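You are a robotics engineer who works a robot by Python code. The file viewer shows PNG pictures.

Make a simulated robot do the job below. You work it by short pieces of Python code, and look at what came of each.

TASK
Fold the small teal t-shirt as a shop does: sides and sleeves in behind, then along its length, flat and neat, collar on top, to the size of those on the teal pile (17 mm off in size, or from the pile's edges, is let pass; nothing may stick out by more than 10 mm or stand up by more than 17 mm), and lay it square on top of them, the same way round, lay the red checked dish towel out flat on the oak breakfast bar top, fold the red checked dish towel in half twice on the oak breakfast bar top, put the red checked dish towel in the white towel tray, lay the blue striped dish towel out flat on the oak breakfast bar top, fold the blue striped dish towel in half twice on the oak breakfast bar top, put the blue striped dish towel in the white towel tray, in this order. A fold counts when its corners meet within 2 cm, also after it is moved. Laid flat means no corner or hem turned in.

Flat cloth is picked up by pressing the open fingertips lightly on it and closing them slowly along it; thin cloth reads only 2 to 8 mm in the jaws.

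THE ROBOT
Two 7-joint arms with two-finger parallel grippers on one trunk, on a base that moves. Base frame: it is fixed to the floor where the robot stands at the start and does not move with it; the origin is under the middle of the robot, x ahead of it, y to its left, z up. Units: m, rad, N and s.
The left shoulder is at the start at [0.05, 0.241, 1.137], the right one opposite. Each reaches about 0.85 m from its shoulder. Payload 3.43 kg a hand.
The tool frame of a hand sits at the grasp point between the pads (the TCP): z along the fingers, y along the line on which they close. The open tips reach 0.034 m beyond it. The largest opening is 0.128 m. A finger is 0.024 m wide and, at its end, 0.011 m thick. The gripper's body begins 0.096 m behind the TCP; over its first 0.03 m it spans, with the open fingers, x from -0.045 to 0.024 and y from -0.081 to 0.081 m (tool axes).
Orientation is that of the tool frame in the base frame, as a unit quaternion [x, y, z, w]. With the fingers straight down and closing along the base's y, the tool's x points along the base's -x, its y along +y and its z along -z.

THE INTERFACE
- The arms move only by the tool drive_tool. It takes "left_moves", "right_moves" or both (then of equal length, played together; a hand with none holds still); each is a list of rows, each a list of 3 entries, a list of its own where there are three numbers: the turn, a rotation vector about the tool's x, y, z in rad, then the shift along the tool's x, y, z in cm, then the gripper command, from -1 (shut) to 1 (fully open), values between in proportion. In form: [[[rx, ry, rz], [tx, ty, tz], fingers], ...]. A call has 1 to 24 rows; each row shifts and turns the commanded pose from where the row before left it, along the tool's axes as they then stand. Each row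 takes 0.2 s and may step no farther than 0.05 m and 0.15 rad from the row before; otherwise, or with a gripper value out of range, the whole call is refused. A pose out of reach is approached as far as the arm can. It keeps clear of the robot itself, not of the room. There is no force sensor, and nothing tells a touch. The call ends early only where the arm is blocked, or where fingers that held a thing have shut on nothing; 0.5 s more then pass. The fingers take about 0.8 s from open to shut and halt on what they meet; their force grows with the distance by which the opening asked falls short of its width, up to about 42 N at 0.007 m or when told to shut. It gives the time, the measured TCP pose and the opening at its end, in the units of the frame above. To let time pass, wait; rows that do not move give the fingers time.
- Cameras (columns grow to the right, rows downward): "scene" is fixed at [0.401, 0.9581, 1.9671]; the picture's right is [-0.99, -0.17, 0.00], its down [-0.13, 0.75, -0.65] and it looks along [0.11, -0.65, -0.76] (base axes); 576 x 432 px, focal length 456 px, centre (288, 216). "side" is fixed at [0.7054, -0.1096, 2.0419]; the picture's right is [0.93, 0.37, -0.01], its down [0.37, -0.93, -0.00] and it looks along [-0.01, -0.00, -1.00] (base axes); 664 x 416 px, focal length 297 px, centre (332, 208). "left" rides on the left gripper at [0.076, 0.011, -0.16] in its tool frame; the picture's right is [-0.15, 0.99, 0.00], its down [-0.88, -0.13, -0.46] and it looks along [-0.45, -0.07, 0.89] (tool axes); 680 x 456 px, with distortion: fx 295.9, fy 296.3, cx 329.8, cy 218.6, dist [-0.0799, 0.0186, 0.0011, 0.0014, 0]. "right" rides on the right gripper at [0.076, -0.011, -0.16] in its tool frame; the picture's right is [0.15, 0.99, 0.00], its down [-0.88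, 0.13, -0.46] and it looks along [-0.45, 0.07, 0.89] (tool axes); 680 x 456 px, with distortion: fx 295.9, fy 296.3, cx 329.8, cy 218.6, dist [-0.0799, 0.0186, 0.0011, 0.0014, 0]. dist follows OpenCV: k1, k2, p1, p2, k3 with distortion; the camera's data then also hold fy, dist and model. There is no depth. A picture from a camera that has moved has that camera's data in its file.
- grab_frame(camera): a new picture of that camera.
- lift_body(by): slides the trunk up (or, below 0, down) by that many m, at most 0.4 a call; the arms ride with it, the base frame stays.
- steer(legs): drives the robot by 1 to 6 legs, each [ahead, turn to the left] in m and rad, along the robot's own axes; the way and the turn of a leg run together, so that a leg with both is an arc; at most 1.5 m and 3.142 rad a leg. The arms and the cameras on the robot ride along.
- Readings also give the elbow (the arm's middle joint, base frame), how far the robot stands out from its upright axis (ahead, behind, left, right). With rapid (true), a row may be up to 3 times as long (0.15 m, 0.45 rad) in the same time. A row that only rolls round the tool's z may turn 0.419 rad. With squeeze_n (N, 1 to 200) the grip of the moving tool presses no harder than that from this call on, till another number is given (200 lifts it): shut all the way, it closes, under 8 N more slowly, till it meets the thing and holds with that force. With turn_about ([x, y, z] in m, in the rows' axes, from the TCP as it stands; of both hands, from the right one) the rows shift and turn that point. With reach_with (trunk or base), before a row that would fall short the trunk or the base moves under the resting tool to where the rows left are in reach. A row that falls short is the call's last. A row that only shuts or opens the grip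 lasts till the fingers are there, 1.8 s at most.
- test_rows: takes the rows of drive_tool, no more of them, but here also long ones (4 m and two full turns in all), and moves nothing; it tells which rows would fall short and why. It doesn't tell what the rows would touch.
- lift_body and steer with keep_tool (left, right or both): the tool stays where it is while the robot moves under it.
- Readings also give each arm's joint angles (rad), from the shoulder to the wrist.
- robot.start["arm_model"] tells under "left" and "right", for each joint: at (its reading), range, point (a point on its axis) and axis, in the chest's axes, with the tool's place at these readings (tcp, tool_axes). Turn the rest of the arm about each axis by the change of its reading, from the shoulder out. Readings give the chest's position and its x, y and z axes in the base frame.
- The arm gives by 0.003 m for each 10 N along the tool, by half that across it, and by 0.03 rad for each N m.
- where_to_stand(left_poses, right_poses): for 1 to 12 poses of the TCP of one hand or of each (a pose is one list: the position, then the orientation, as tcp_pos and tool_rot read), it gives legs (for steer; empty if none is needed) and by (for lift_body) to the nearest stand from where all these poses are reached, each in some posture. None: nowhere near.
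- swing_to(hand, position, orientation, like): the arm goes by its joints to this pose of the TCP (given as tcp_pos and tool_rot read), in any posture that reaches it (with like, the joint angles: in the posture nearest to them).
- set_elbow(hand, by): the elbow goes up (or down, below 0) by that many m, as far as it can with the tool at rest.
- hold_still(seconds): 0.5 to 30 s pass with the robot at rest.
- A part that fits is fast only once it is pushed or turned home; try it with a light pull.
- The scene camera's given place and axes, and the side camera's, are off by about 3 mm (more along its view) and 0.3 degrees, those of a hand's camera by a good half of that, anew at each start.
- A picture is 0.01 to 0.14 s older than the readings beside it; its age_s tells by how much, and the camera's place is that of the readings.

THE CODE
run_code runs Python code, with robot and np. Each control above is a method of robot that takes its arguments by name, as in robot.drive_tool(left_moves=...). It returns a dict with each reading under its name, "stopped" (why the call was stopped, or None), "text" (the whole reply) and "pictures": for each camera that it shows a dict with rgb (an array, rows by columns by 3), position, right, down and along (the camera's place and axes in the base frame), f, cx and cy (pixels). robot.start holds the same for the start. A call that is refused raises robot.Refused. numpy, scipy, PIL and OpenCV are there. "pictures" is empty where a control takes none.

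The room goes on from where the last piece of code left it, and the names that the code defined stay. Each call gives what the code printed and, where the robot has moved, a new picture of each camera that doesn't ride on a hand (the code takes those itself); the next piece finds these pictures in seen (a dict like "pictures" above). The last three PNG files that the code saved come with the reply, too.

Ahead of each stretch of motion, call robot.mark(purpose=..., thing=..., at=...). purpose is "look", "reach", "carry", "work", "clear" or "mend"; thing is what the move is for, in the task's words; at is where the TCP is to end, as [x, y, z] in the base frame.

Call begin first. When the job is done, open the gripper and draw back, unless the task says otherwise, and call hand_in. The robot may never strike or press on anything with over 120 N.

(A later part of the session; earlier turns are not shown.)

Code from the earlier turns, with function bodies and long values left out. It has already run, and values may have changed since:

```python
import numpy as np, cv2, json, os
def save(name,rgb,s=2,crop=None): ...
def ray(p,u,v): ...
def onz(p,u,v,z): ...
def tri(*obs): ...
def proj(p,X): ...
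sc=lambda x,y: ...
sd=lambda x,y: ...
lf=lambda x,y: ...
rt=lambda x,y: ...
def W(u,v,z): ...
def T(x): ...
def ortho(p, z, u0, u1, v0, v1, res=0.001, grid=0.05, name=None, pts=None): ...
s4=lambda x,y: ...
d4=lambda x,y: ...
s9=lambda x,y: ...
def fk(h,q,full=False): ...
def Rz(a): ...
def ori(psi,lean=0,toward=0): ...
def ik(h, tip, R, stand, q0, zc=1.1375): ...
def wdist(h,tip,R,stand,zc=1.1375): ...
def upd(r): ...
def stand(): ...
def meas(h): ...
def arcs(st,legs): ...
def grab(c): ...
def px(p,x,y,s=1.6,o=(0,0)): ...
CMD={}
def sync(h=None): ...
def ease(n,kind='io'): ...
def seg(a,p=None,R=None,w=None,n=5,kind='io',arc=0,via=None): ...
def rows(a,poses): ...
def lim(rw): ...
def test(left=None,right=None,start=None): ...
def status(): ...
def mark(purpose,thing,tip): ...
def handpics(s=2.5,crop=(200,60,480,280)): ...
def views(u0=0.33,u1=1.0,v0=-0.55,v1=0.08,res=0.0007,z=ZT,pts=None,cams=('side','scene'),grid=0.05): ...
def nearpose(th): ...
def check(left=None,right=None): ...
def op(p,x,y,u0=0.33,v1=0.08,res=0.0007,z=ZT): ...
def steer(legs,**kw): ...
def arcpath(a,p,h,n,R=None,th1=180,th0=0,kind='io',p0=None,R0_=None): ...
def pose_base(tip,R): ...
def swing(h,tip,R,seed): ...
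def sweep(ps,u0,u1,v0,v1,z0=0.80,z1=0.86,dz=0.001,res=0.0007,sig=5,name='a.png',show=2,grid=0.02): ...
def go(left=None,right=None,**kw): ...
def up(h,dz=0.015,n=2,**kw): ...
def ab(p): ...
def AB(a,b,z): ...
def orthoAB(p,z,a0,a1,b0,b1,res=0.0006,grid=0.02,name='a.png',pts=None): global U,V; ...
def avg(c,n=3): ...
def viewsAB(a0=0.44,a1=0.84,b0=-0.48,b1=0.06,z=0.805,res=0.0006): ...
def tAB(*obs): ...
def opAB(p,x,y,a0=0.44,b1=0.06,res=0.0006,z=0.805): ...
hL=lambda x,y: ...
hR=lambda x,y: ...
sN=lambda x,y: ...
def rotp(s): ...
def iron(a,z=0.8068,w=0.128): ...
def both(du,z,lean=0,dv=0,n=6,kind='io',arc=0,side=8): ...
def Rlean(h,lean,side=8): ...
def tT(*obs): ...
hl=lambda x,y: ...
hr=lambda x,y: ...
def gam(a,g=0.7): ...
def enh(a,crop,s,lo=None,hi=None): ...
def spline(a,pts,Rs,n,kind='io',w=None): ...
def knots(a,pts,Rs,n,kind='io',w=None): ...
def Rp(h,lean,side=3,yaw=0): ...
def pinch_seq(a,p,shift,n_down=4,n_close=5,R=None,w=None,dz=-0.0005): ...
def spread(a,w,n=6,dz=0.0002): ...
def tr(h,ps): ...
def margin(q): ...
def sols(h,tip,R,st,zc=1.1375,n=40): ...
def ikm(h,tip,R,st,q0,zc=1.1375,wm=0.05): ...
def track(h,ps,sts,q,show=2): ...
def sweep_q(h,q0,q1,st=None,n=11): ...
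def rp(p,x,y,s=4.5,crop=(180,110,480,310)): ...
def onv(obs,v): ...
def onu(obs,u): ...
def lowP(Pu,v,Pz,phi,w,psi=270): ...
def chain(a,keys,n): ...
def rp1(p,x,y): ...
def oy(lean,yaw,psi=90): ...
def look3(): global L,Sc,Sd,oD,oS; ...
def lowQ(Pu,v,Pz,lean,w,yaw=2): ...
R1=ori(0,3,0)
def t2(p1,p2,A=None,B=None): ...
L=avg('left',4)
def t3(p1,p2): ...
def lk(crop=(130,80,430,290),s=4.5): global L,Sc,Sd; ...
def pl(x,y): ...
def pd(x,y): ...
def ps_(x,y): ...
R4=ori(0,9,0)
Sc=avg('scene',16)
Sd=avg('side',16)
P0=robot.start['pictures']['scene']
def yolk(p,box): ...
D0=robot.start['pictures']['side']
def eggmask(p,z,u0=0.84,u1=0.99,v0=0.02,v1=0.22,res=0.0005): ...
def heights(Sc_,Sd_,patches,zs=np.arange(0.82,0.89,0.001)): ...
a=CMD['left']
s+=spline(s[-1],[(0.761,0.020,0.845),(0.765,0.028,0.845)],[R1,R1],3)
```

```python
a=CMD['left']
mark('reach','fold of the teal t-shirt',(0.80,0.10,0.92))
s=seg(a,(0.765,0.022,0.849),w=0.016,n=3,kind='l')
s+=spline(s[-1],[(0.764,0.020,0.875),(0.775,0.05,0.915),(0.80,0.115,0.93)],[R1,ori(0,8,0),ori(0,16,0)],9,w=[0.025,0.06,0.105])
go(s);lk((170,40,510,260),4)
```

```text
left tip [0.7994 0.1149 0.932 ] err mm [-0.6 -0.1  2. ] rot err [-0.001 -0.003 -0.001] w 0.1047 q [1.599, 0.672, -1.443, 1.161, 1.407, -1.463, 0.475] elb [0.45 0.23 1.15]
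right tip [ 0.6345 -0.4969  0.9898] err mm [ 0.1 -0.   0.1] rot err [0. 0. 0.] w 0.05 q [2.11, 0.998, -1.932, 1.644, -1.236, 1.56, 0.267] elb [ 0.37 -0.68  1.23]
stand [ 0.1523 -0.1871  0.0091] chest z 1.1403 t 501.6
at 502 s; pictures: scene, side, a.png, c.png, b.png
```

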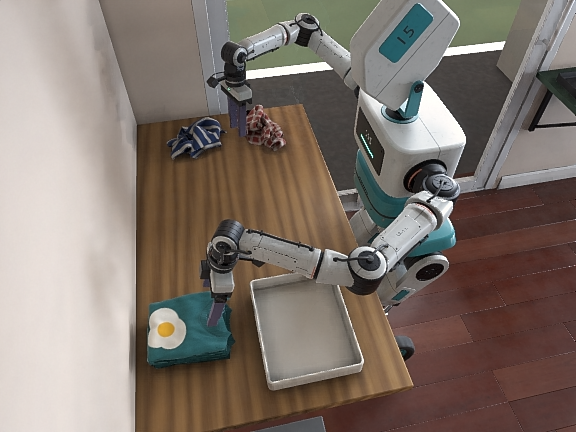

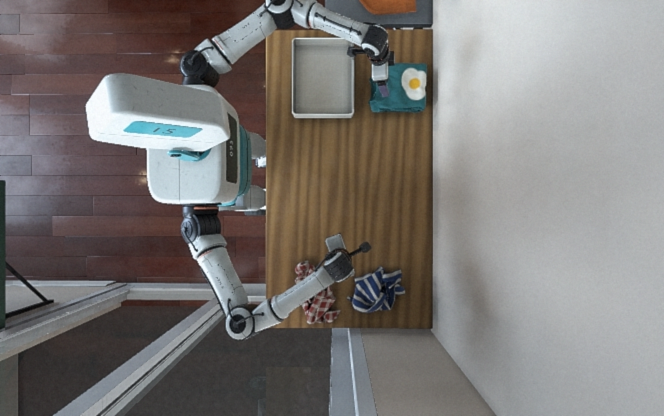

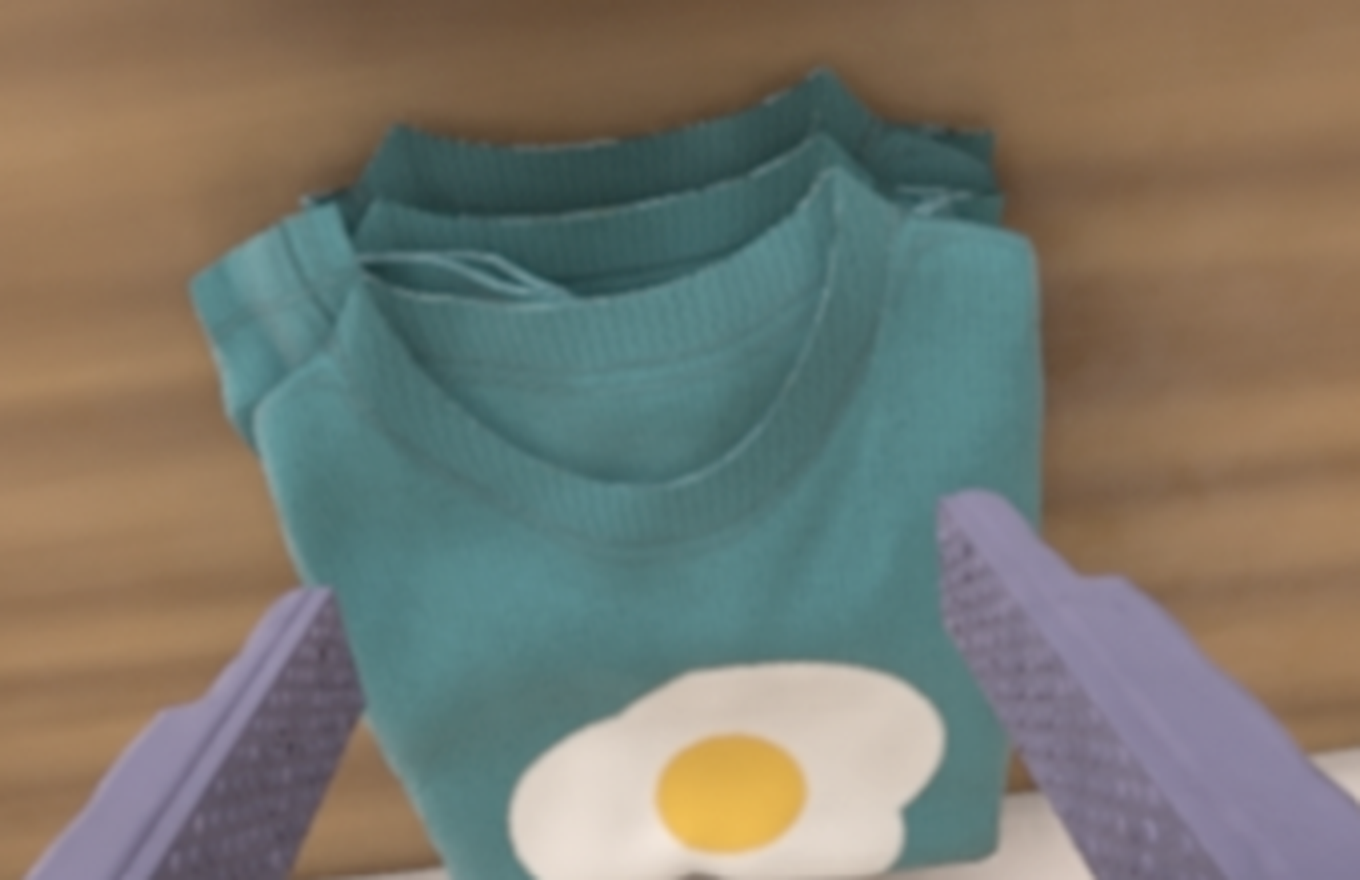

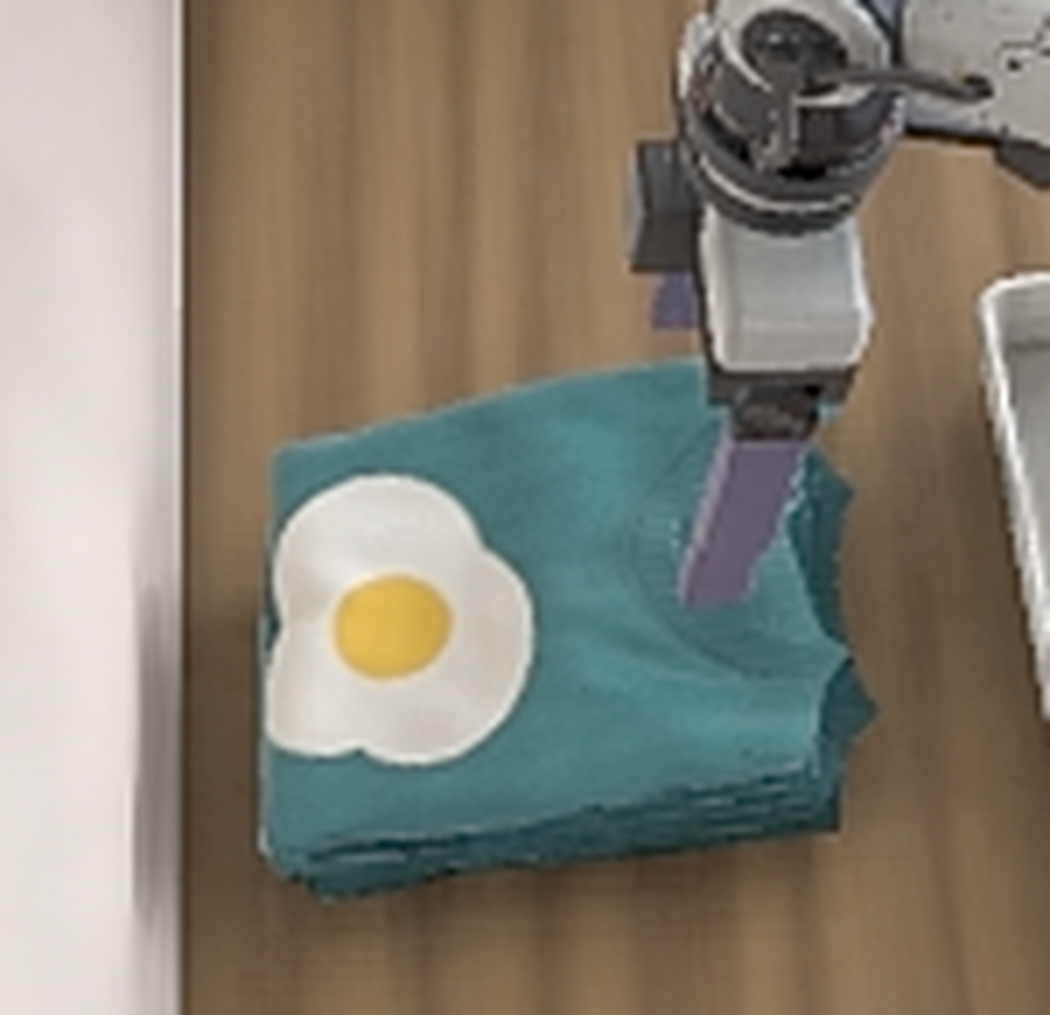

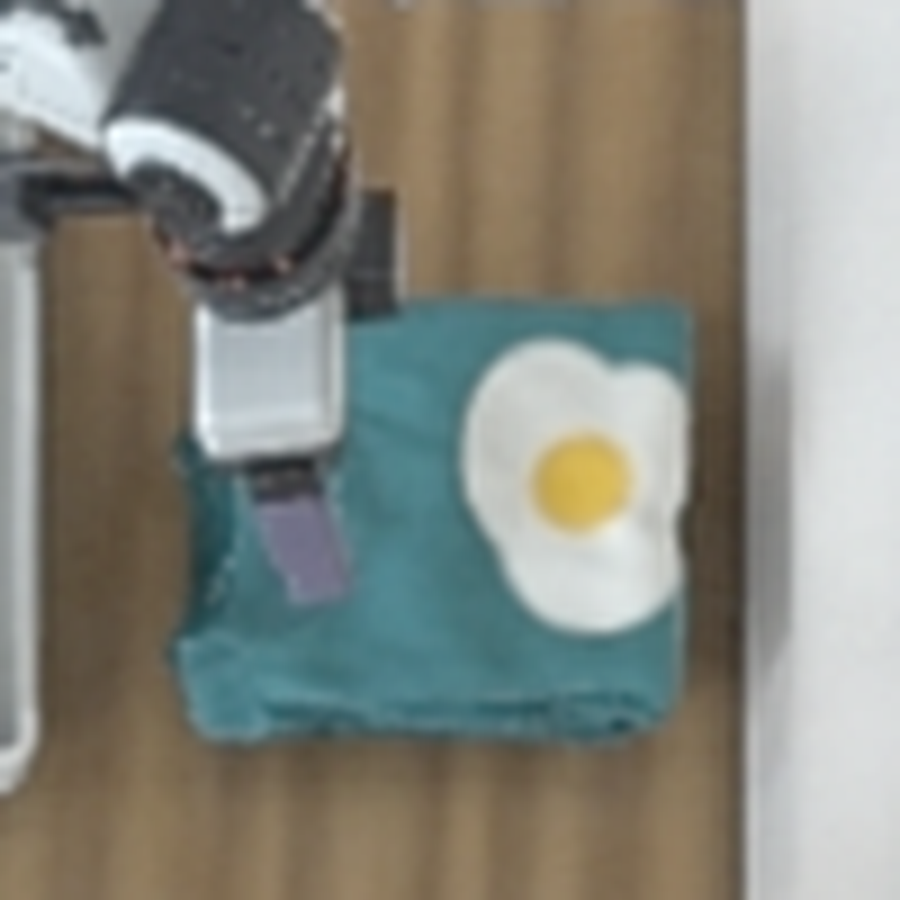

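```python
oL=(170,40)
print('hem -v',tT(pl(190,283),pd(200,740)))
print('flap',tT(pl(337,202),pd(180,642)),tT(pl(337,202),ps_(835,412)))
print('collar+v',tT(pl(835,168),ps_(850,658)))
print('yolk',tT(pl(731,793),yolk(Sc,(153,316,180,343)),yolk(Sd,(406,75,423,93))))
print('corner +v fold',tT(pl(997,853),pd(690,303),ps_(262,852)))
for nm,q in [('hem-v',(190,283)),('flap',(337,202)),('shoulder',(255,410)),('collar -v',(360,265)),('collar +v',(835,168)),('sh +v',(1032,243))]:
    print(nm,[T(onz(*pl(*q),z)).round(3) for z in (0.845,0.855,0.865)])
print('pile upper tips',T(onz(*pl(378,198),0.8267)).round(4),T(onz(*pl(820,133),0.8267)).round(4),'corner',T(onz(*pl(1002,196),0.8217)).round(4))
print('pile lower tips',T(onz(*pl(400,123),0.8055)).round(4),T(onz(*pl(822,67),0.8055)).round(4),'corner',T(onz(*pl(995,130),0.801)).round(4))
ortho(dict(Sd,rgb=gam(Sd['rgb'])),0.855,0.70,1.02,-0.03,0.26,0.0003,0.02,name='b.png')
ortho(dict(L,rgb=gam(L['rgb'])),0.86,0.70,1.02,-0.03,0.26,0.0003,0.02,name='a.png')
```

```text
hem -v (array([0.76  , 0.0242, 0.8464]), [0.0018, 0.0018])
flap (array([0.748 , 0.0638, 0.8559]), [0.0004, 0.0004]) (array([0.7498, 0.0619, 0.8554]), [0.0025, 0.0025])
collar+v (array([0.7593, 0.1637, 0.8495]), [0.0006, 0.0006])
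yolk (array([0.9232, 0.1265, 0.8684]), [0.0024, 0.003, 0.0018])
corner +v fold (array([0.971 , 0.2056, 0.8655]), [0.0039, 0.0024, 0.0049])
hem-v [array([0.762, 0.024, 0.845]), array([0.759, 0.028, 0.855]), array([0.755, 0.032, 0.865])]
flap [array([0.751, 0.061, 0.845]), array([0.748, 0.063, 0.855]), array([0.745, 0.066, 0.865])]
shoulder [array([0.794, 0.027, 0.845]), array([0.789, 0.031, 0.855]), array([0.785, 0.035, 0.865])]
collar -v [array([0.765, 0.062, 0.845]), array([0.761, 0.064, 0.855]), array([0.758, 0.067, 0.865])]
collar +v [array([0.76 , 0.165, 0.845]), array([0.757, 0.163, 0.855]), array([0.753, 0.162, 0.865])]
sh +v [array([0.782, 0.207, 0.845]), array([0.778, 0.204, 0.855]), array([0.774, 0.201, 0.865])]
pile upper tips [0.7573 0.0655 0.8267] [0.7586 0.1644 0.8267] corner [0.7801 0.2068 0.8217]
pile lower tips [0.7479 0.0705 0.8055] [0.7506 0.1685 0.8055] corner [0.7718 0.2103 0.801 ]
at 502 s; pictures: b.png, a.png
```

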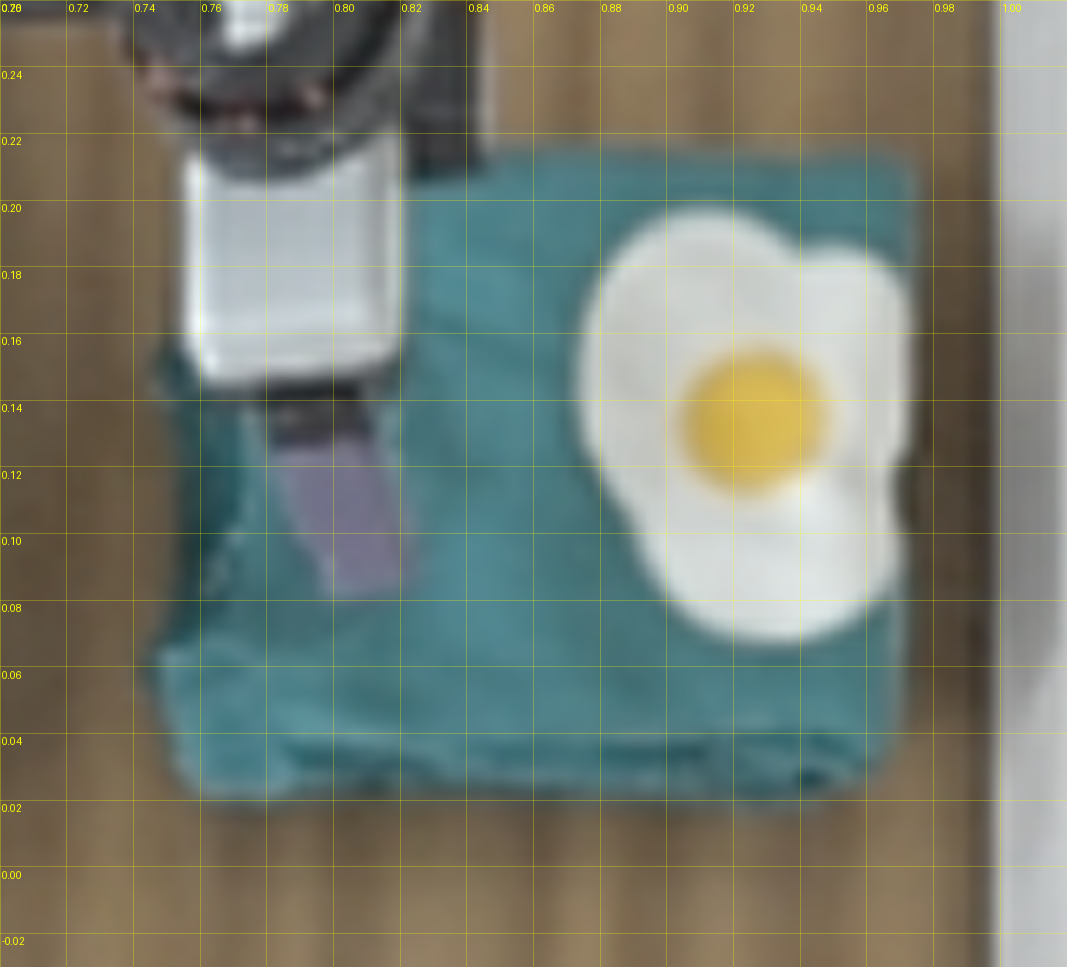

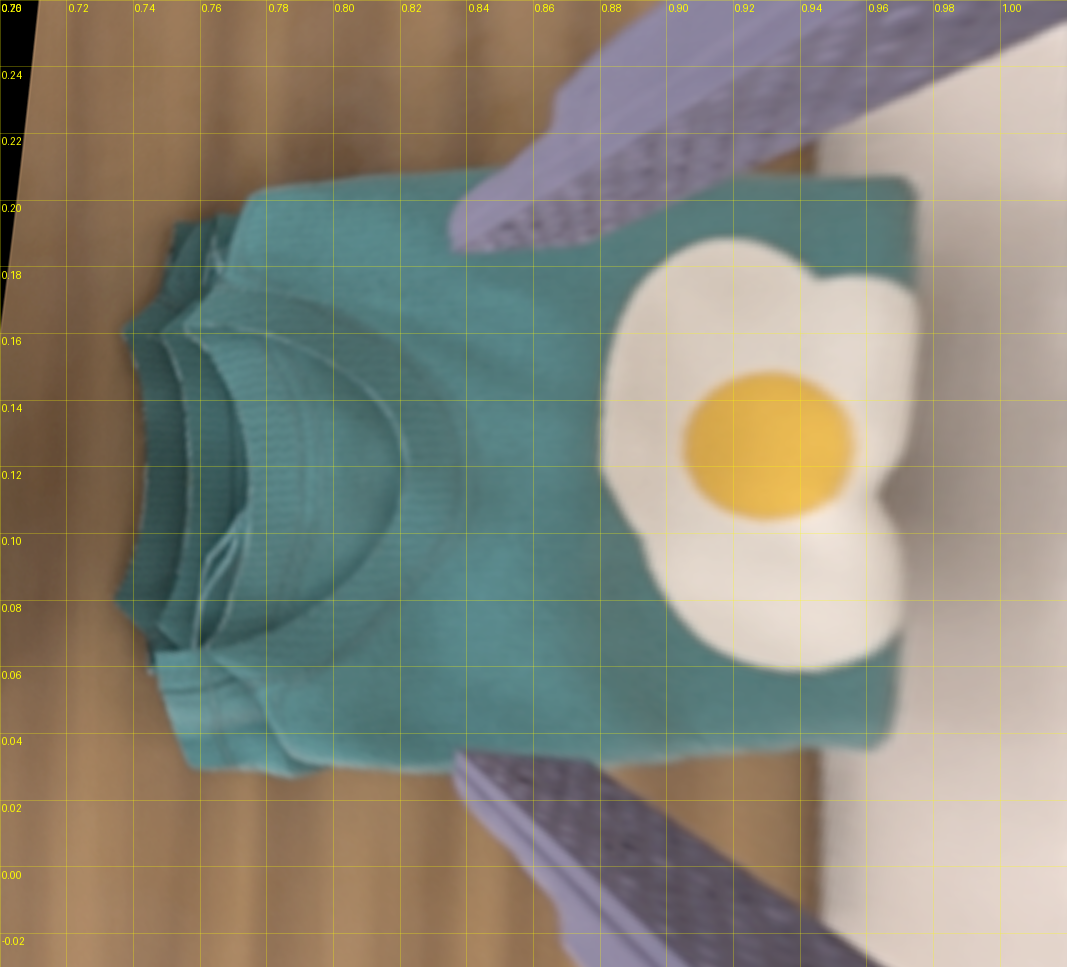

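```python
a=CMD['left']
mark('work','shoulder of the teal t-shirt',(0.785,0.054,0.858))
s=spline(a,[(0.802,0.056,0.89),(0.803,0.048,0.852)],[R4,R4],7,w=[0.03,0.021])
s+=seg(s[-1],(0.803,0.055,0.8515),w=0.0,n=4,kind='l')
s+=[(s[-1][0]+[0,0,0.0003],R4,0.0),(s[-1][0]+[0,0,0.0006],R4,0.0)]
s+=spline(s[-1],[(0.802,0.055,0.860),(0.797,0.055,0.866)],[R4,R4],3)
go(s);lk((200,60,540,280),4)
```

```text
left tip [0.7963 0.0557 0.8678] err mm [-0.7  0.7  1.8] rot err [ 0.001 -0.006  0.001] w 0.0027 q [1.522, 0.485, -1.484, 1.005, 1.419, -1.459, 0.513] elb [0.48 0.18 1.13]
right tip [ 0.6347 -0.4969  0.9901] err mm [ 0.3 -0.   0.4] rot err [ 0.002 -0.002 -0.   ] w 0.05 q [2.114, 0.997, -1.93, 1.642, -1.234, 1.566, 0.267] elb [ 0.37 -0.68  1.23]
stand [ 0.1523 -0.1871  0.0091] chest z 1.1384 t 505.2
at 505 s; pictures: scene, side, a.png, c.png, b.png
```

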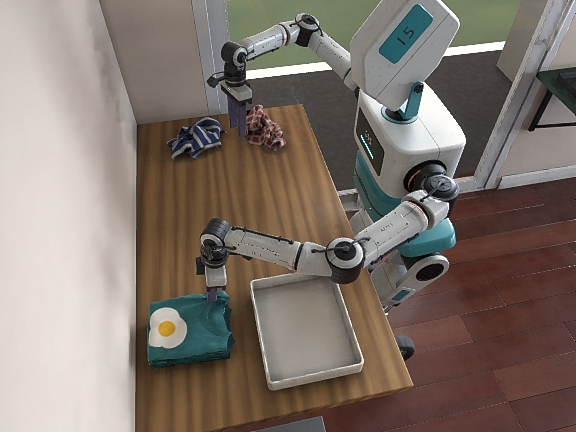

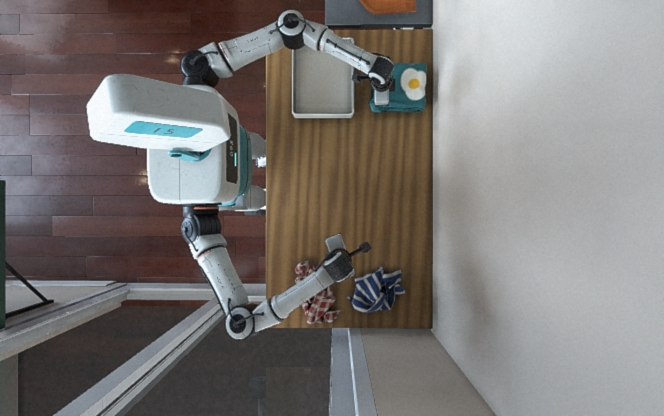

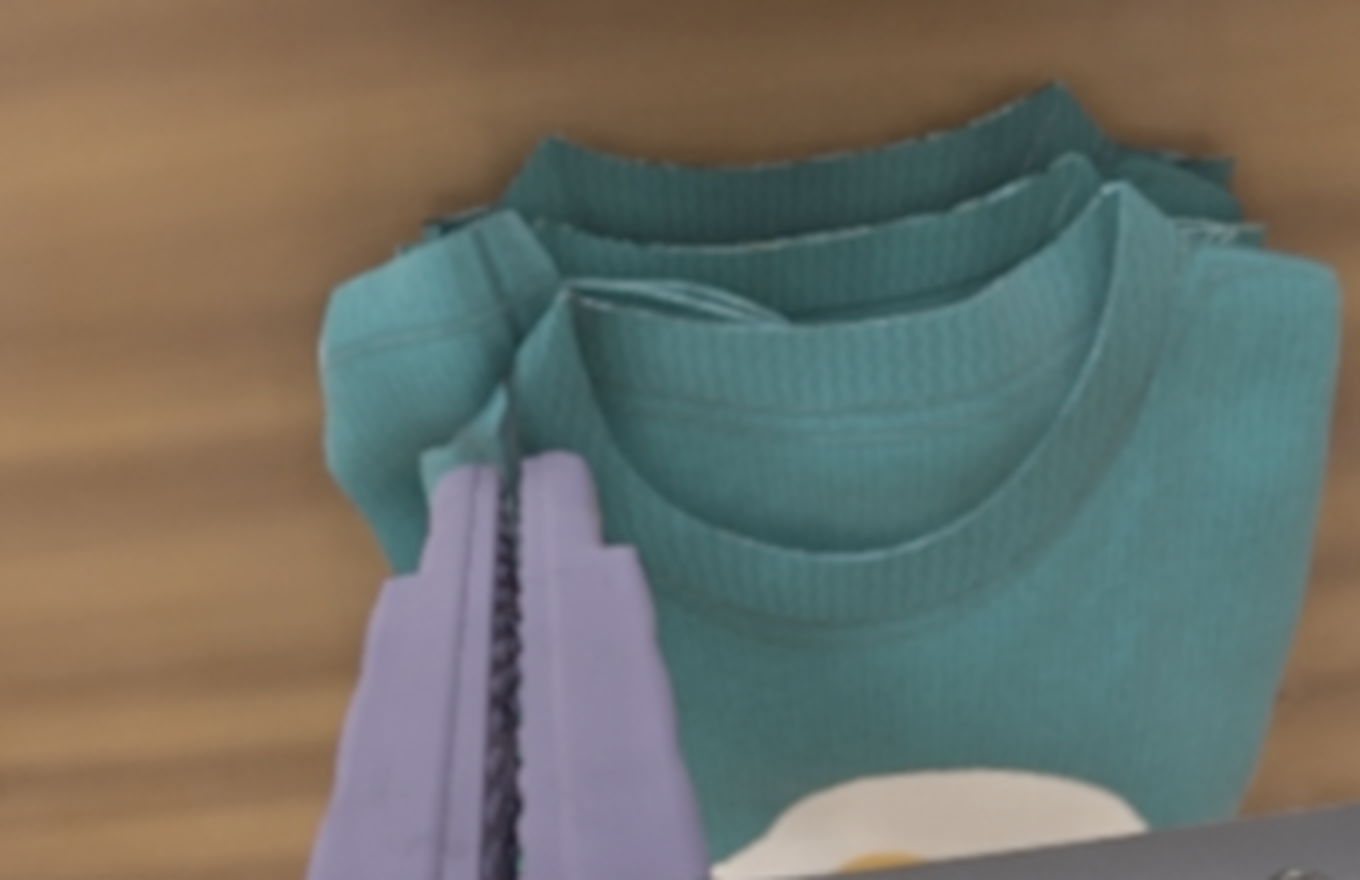

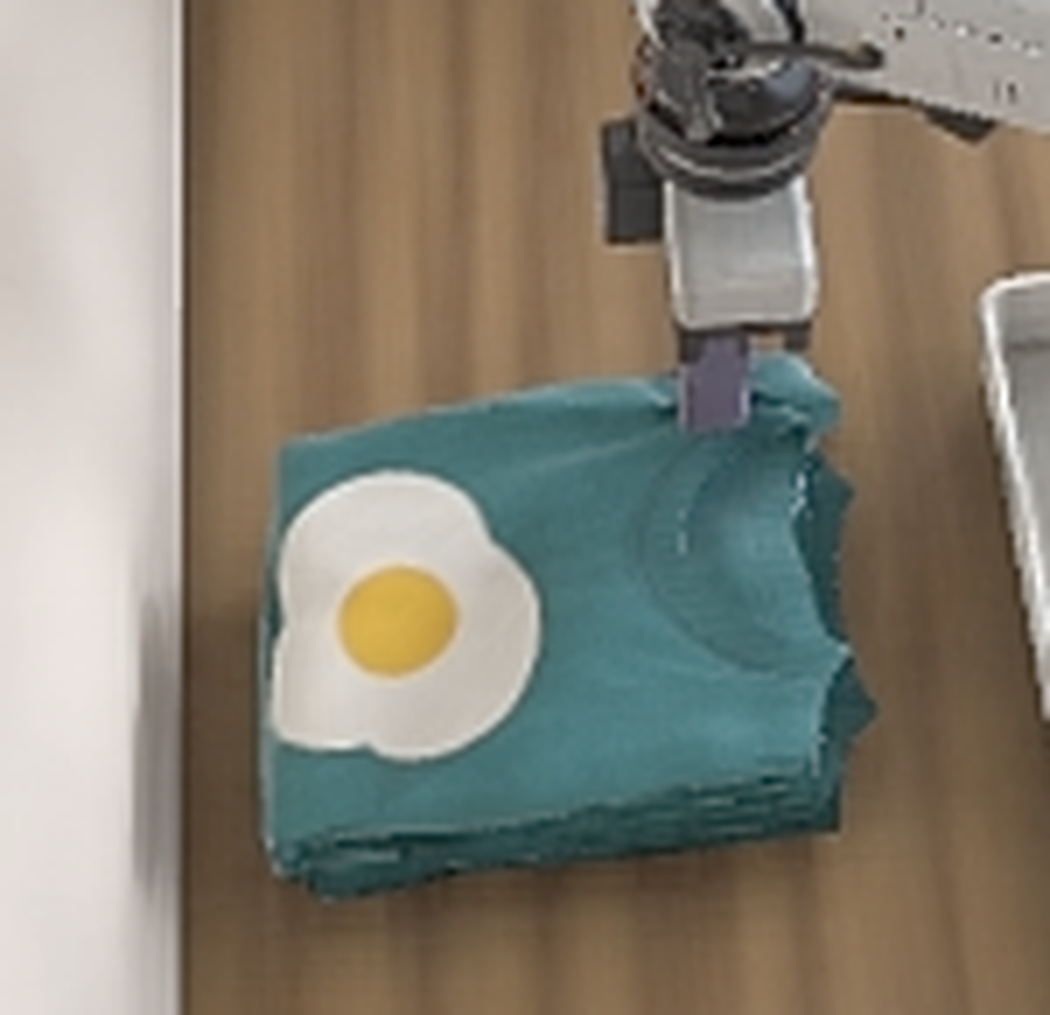

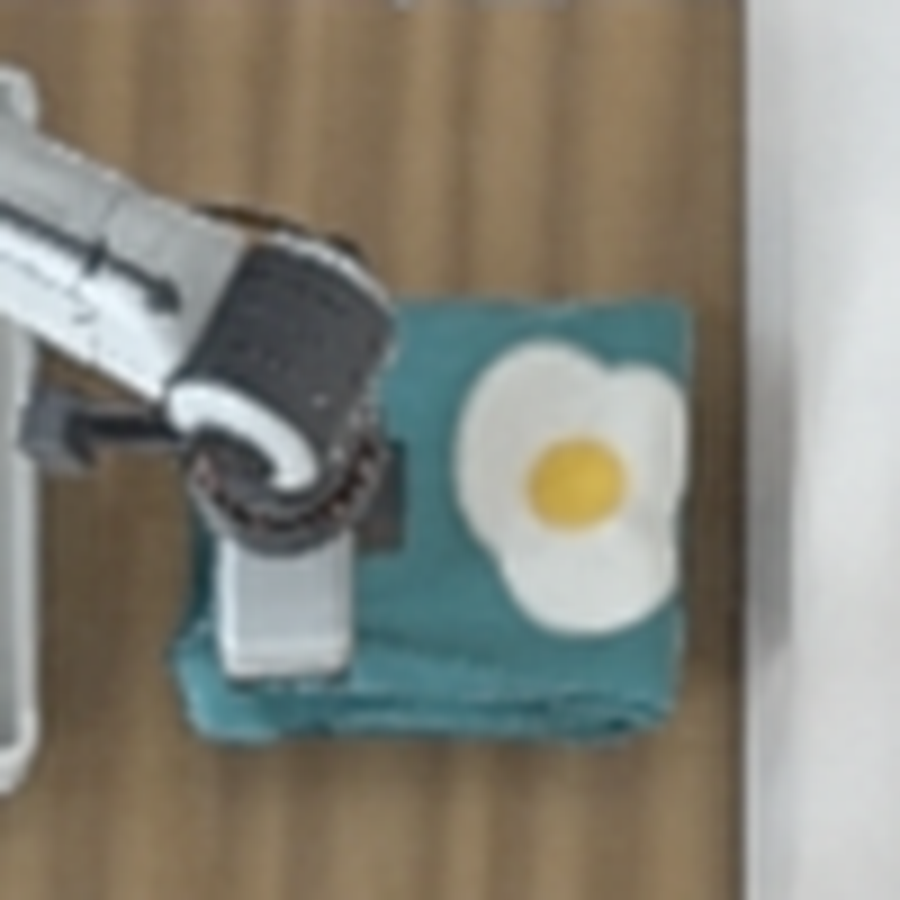

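```python
a=CMD['left']
s=spline(a,[(0.790,0.054,0.873),(0.782,0.053,0.866),(0.782,0.053,0.854)],[R4,R4,R4],6)
go(s);lk((200,60,540,280),4)
```

```text
left tip [0.7811 0.0536 0.8553] err mm [-0.9  0.6  1.3] rot err [ 0.001 -0.004  0.001] w 0.0027 q [1.494, 0.534, -1.482, 1.112, 1.4, -1.45, 0.571] elb [0.47 0.2  1.12]
right tip [ 0.6346 -0.497   0.99  ] err mm [ 0.2 -0.1  0.3] rot err [ 0.002 -0.002 -0.   ] w 0.05 q [2.114, 0.998, -1.93, 1.642, -1.234, 1.566, 0.267] elb [ 0.37 -0.68  1.23]
stand [ 0.1523 -0.1872  0.0091] chest z 1.1385 t 506.8
at 509 s; pictures: scene, side, a.png, c.png, b.png
```

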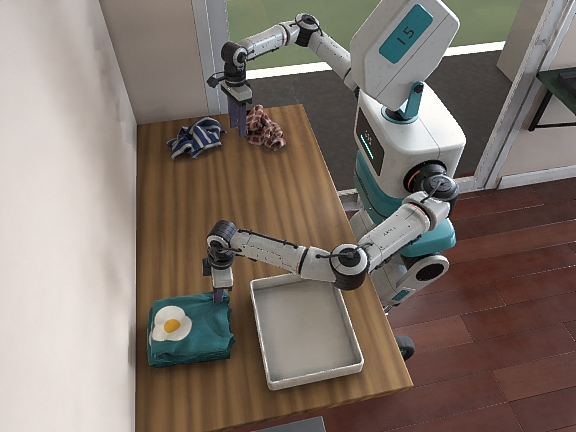

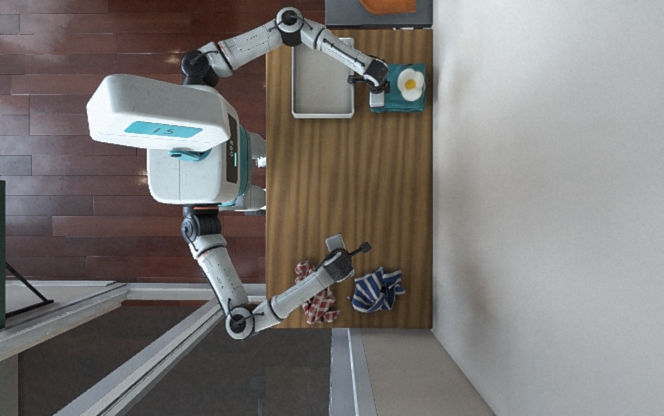

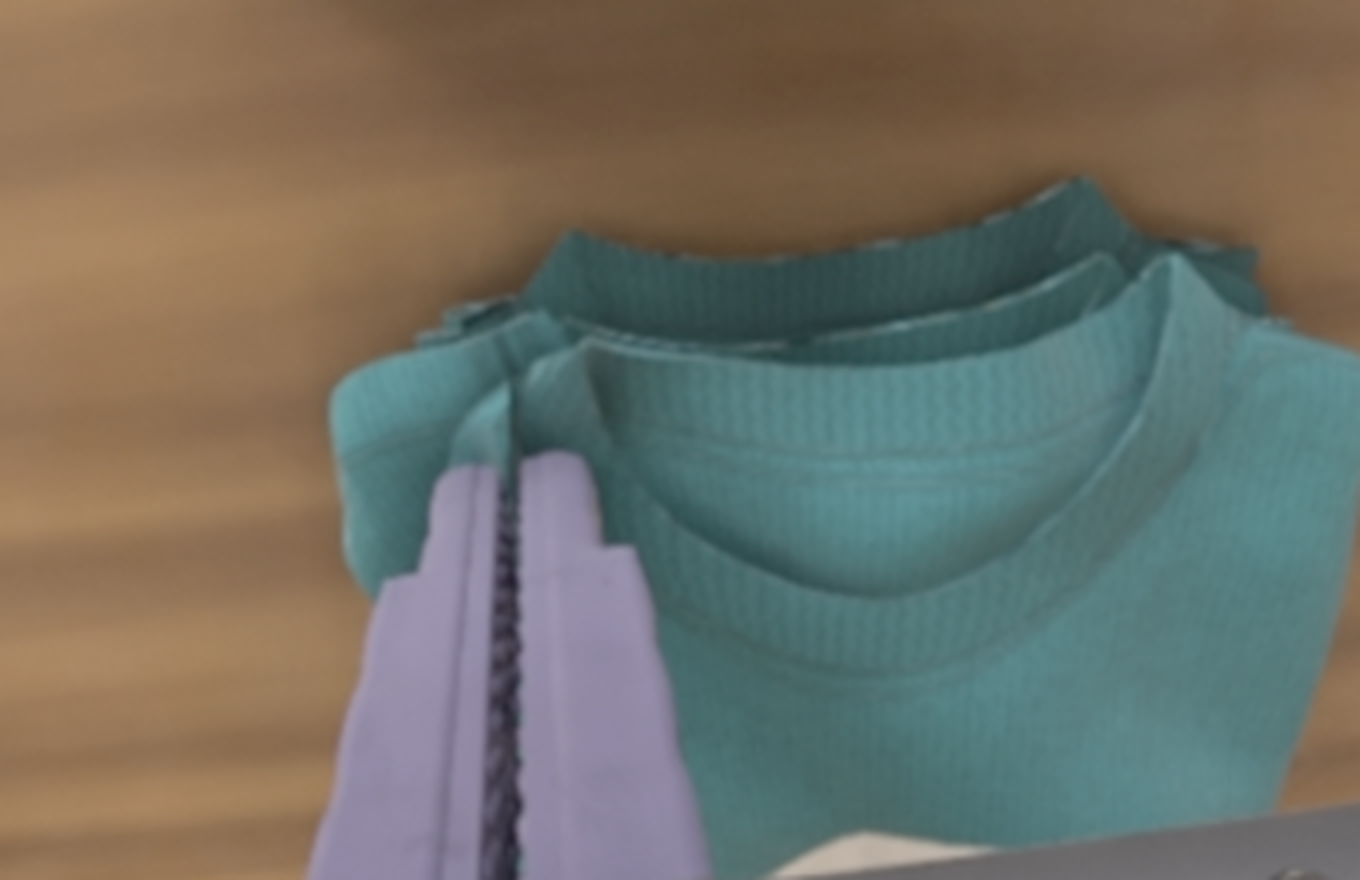

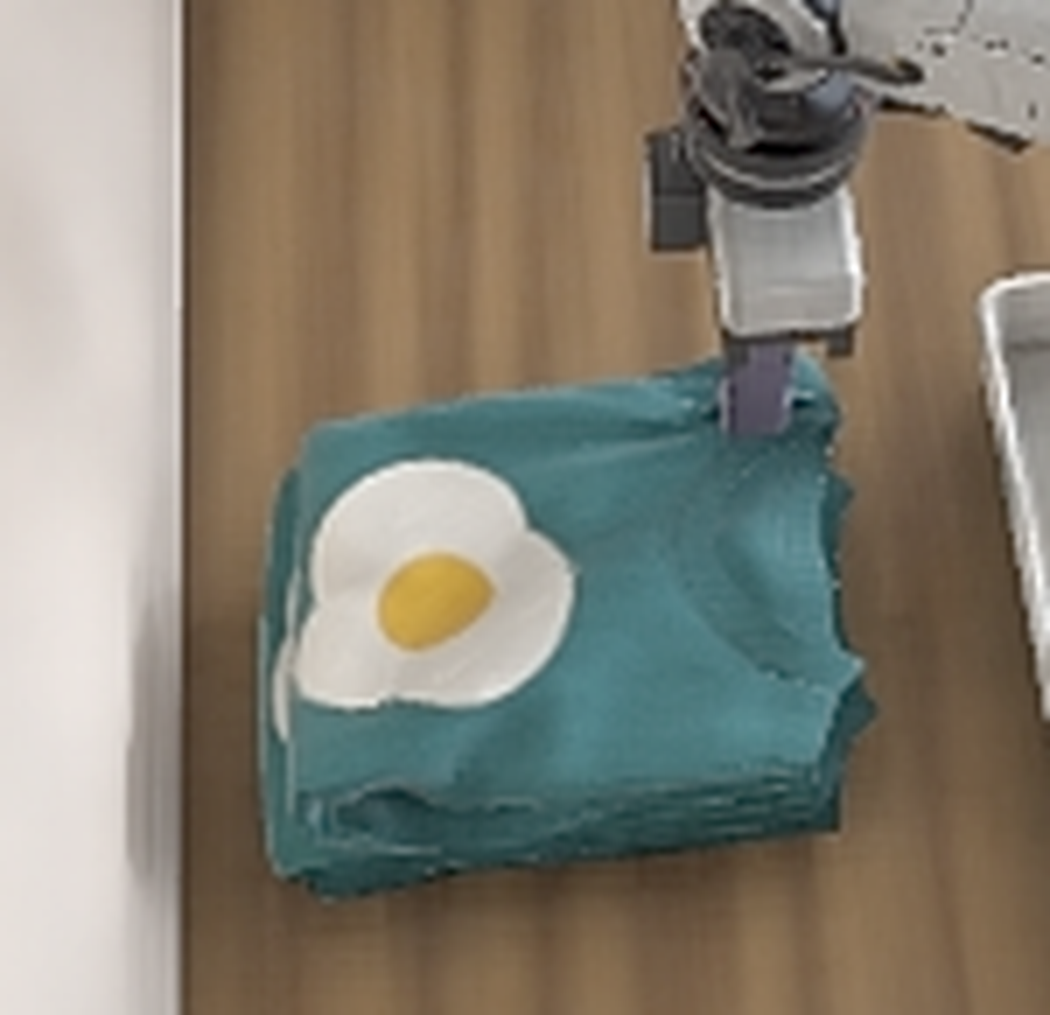

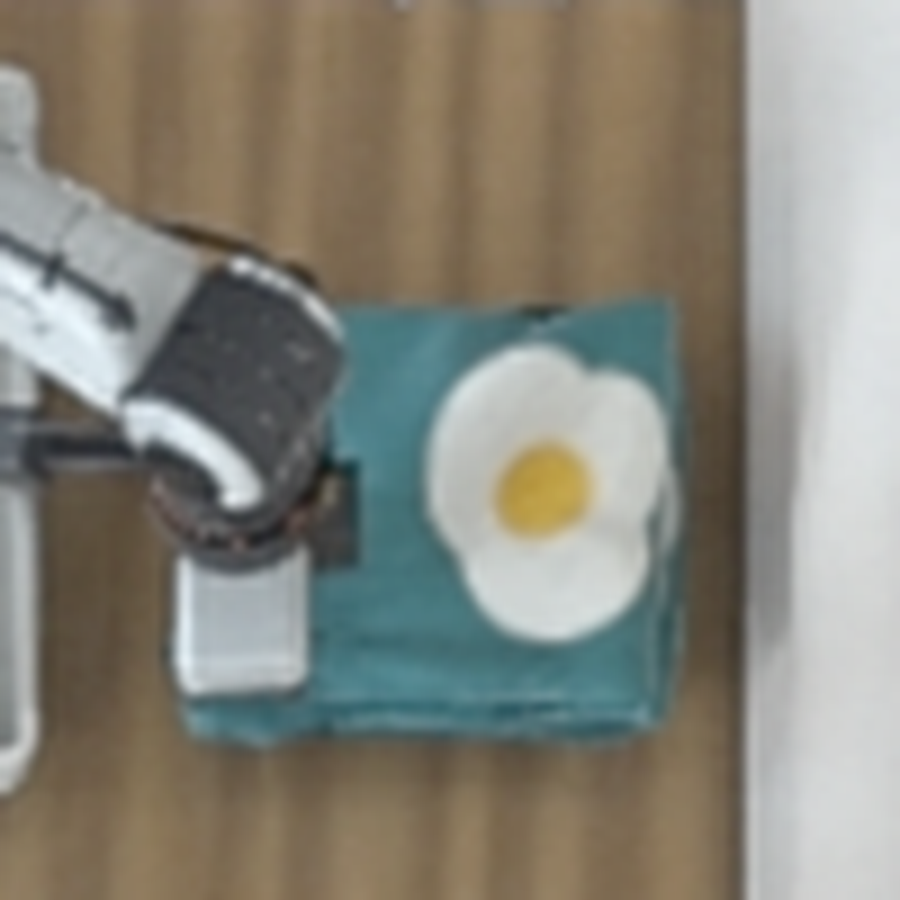

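```python
a=CMD['left']
s=seg(a,(0.787,0.053,0.8535),n=2)
s+=seg(s[-1],(0.787,0.043,0.853),w=0.024,n=4,kind='l')
mark('reach','fold of the teal t-shirt',(0.82,0.118,0.925))
s+=spline(s[-1],[(0.787,0.043,0.875),(0.795,0.07,0.915),(0.82,0.118,0.93)],[R4,ori(0,12,0),ori(0,20,0)],9,w=[0.03,0.06,0.105])
go(s);lk((170,20,510,240),4)
```

```text
left tip [0.8192 0.1189 0.9321] err mm [-0.8  0.9  2.1] rot err [ 0.001  0.001 -0.003] w 0.1047 q [1.592, 0.668, -1.44, 1.141, 1.37, -1.398, 0.461] elb [0.45 0.23 1.15]
right tip [ 0.6346 -0.4969  0.9899] err mm [ 0.2 -0.1  0.2] rot err [0. 0. 0.] w 0.05 q [2.114, 0.997, -1.927, 1.641, -1.234, 1.567, 0.267] elb [ 0.37 -0.68  1.23]
stand [ 0.1523 -0.1872  0.0091] chest z 1.1374 t 512.5
at 513 s; pictures: scene, side, a.png, c.png, b.png
```

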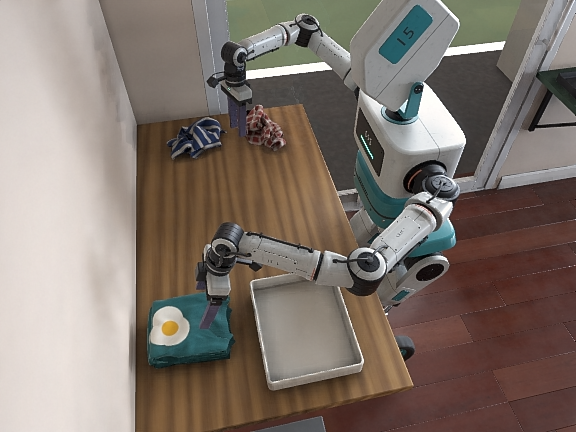

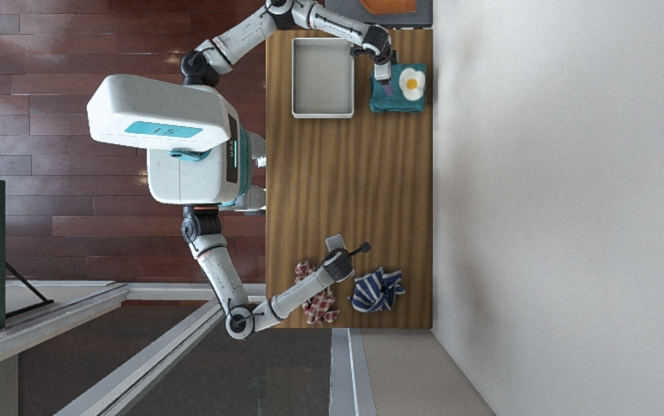

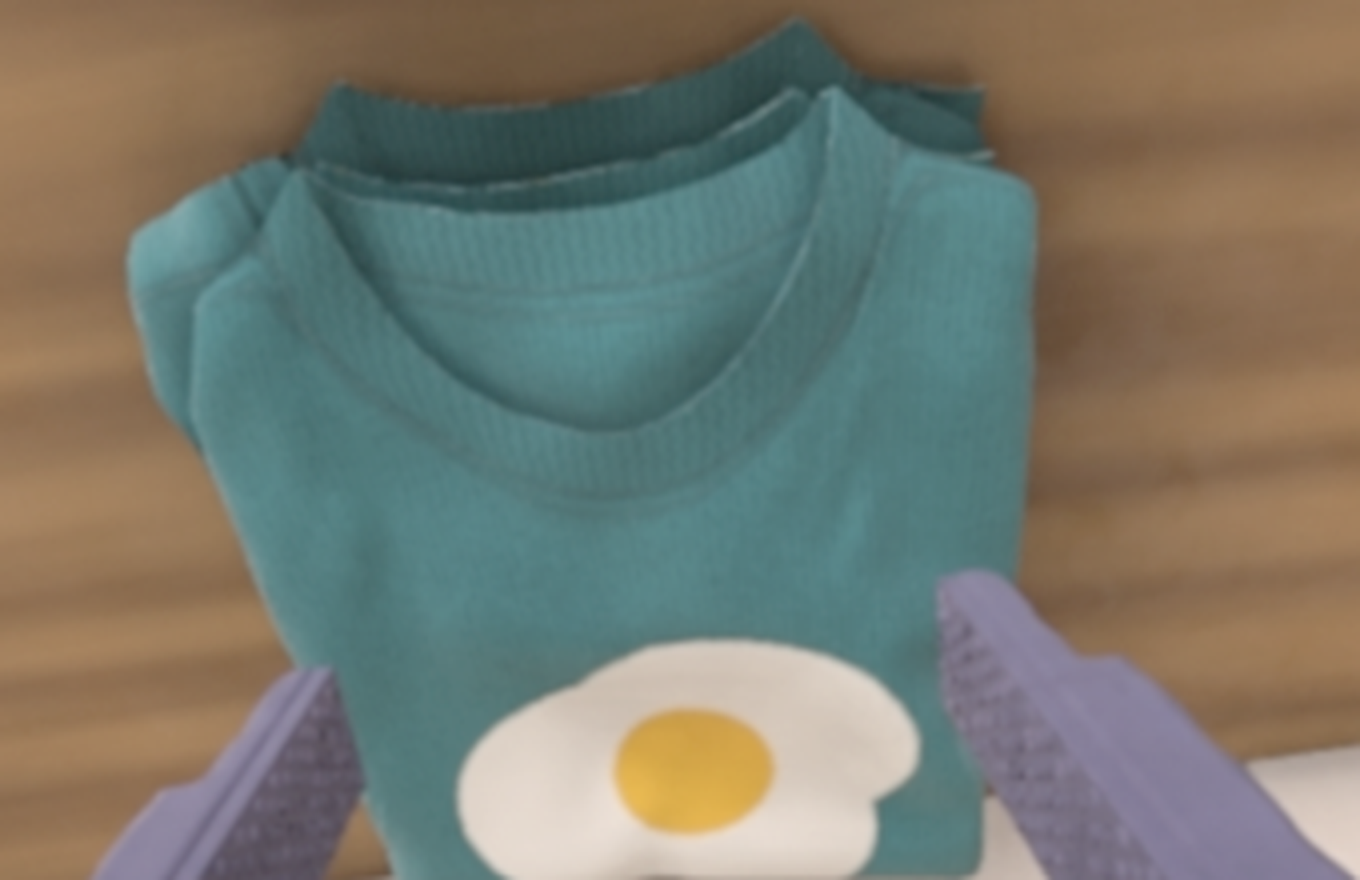

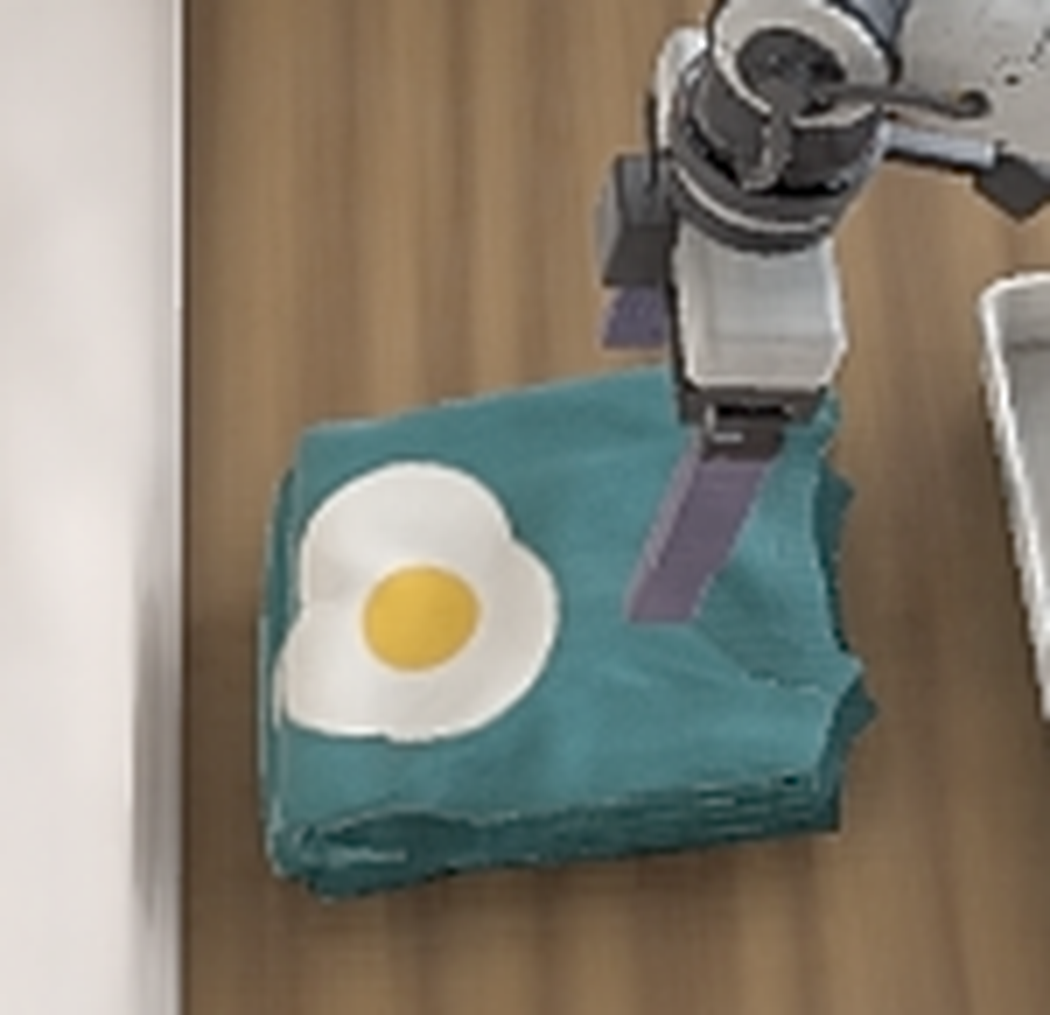

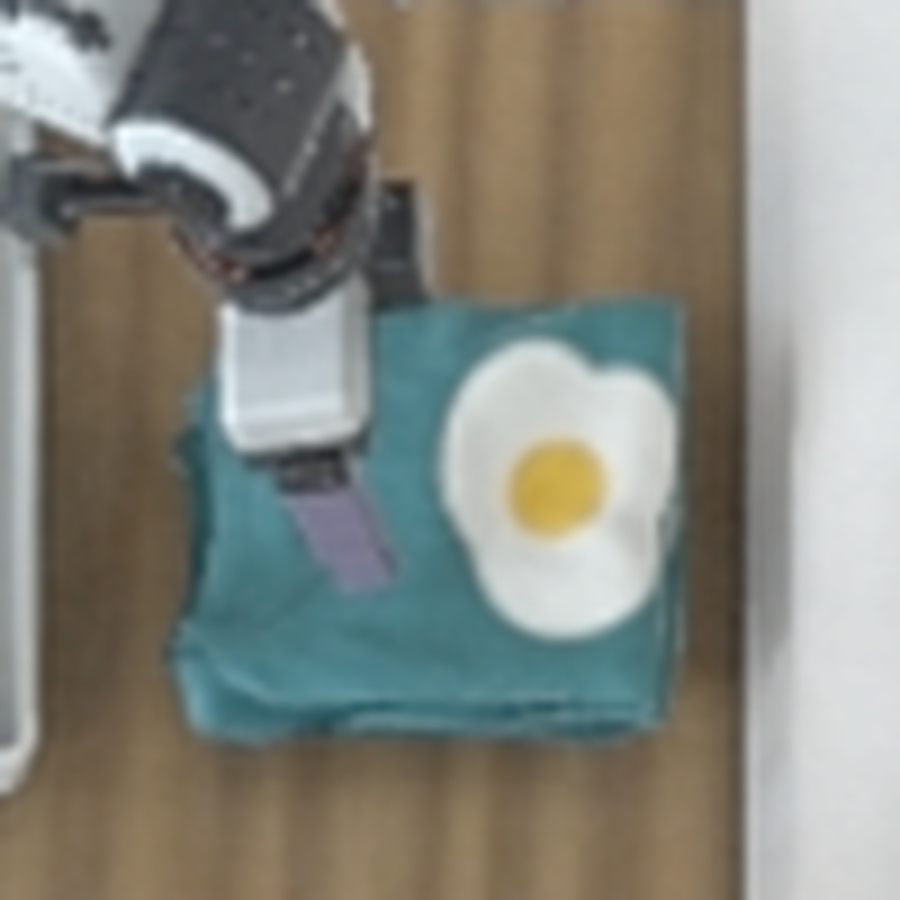

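```python
oL=(170,20)
print('yolk',tT(pl(693,770),yolk(Sc,(156,314,184,341)),yolk(Sd,(403,76,420,93))))
print('corner +v fold',tT(pl(975,872),pd(682,302)),' -v',tT(pd(655,708),ps_(302,433)))
a=CMD['left']
R5_=ori(0,42,0)
mark('work','fold of the teal t-shirt',(0.948,0.120,0.852))
s=spline(a,[(0.89,0.12,0.925),(0.943,0.12,0.90),(0.947,0.120,0.872)],[ori(0,33,0),R5_,R5_],8,kind='i',w=[0.115,0.12,0.12])
s+=seg(s[-1],(0.948,0.120,0.852),n=3,kind='o')
go(s);lk((170,20,510,240),4)
```

```text
yolk (array([0.9126, 0.1242, 0.8675]), [0.0023, 0.0032, 0.0019])
corner +v fold (array([0.9647, 0.2038, 0.8718]), [0.0016, 0.0016])  -v (array([0.9563, 0.0309, 0.8648]), [0.0009, 0.0009])
left tip [0.948  0.1198 0.8583] err mm [ 0.  -0.2  6.3] rot err [-0.003 -0.01  -0.004] w 0.1193 q [1.377, 0.499, -1.435, 0.805, 1.145, -0.78, 0.412] elb [0.47 0.19 1.09]
right tip [ 0.6341 -0.4971  0.9901] err mm [-0.3 -0.2  0.4] rot err [ 0.002 -0.002 -0.   ] w 0.05 q [2.114, 0.997, -1.927, 1.641, -1.234, 1.569, 0.267] elb [ 0.37 -0.68  1.23]
stand [ 0.1523 -0.1871  0.0091] chest z 1.1373 t 515.3
at 515 s; pictures: scene, side, a.png, c.png, b.png
```

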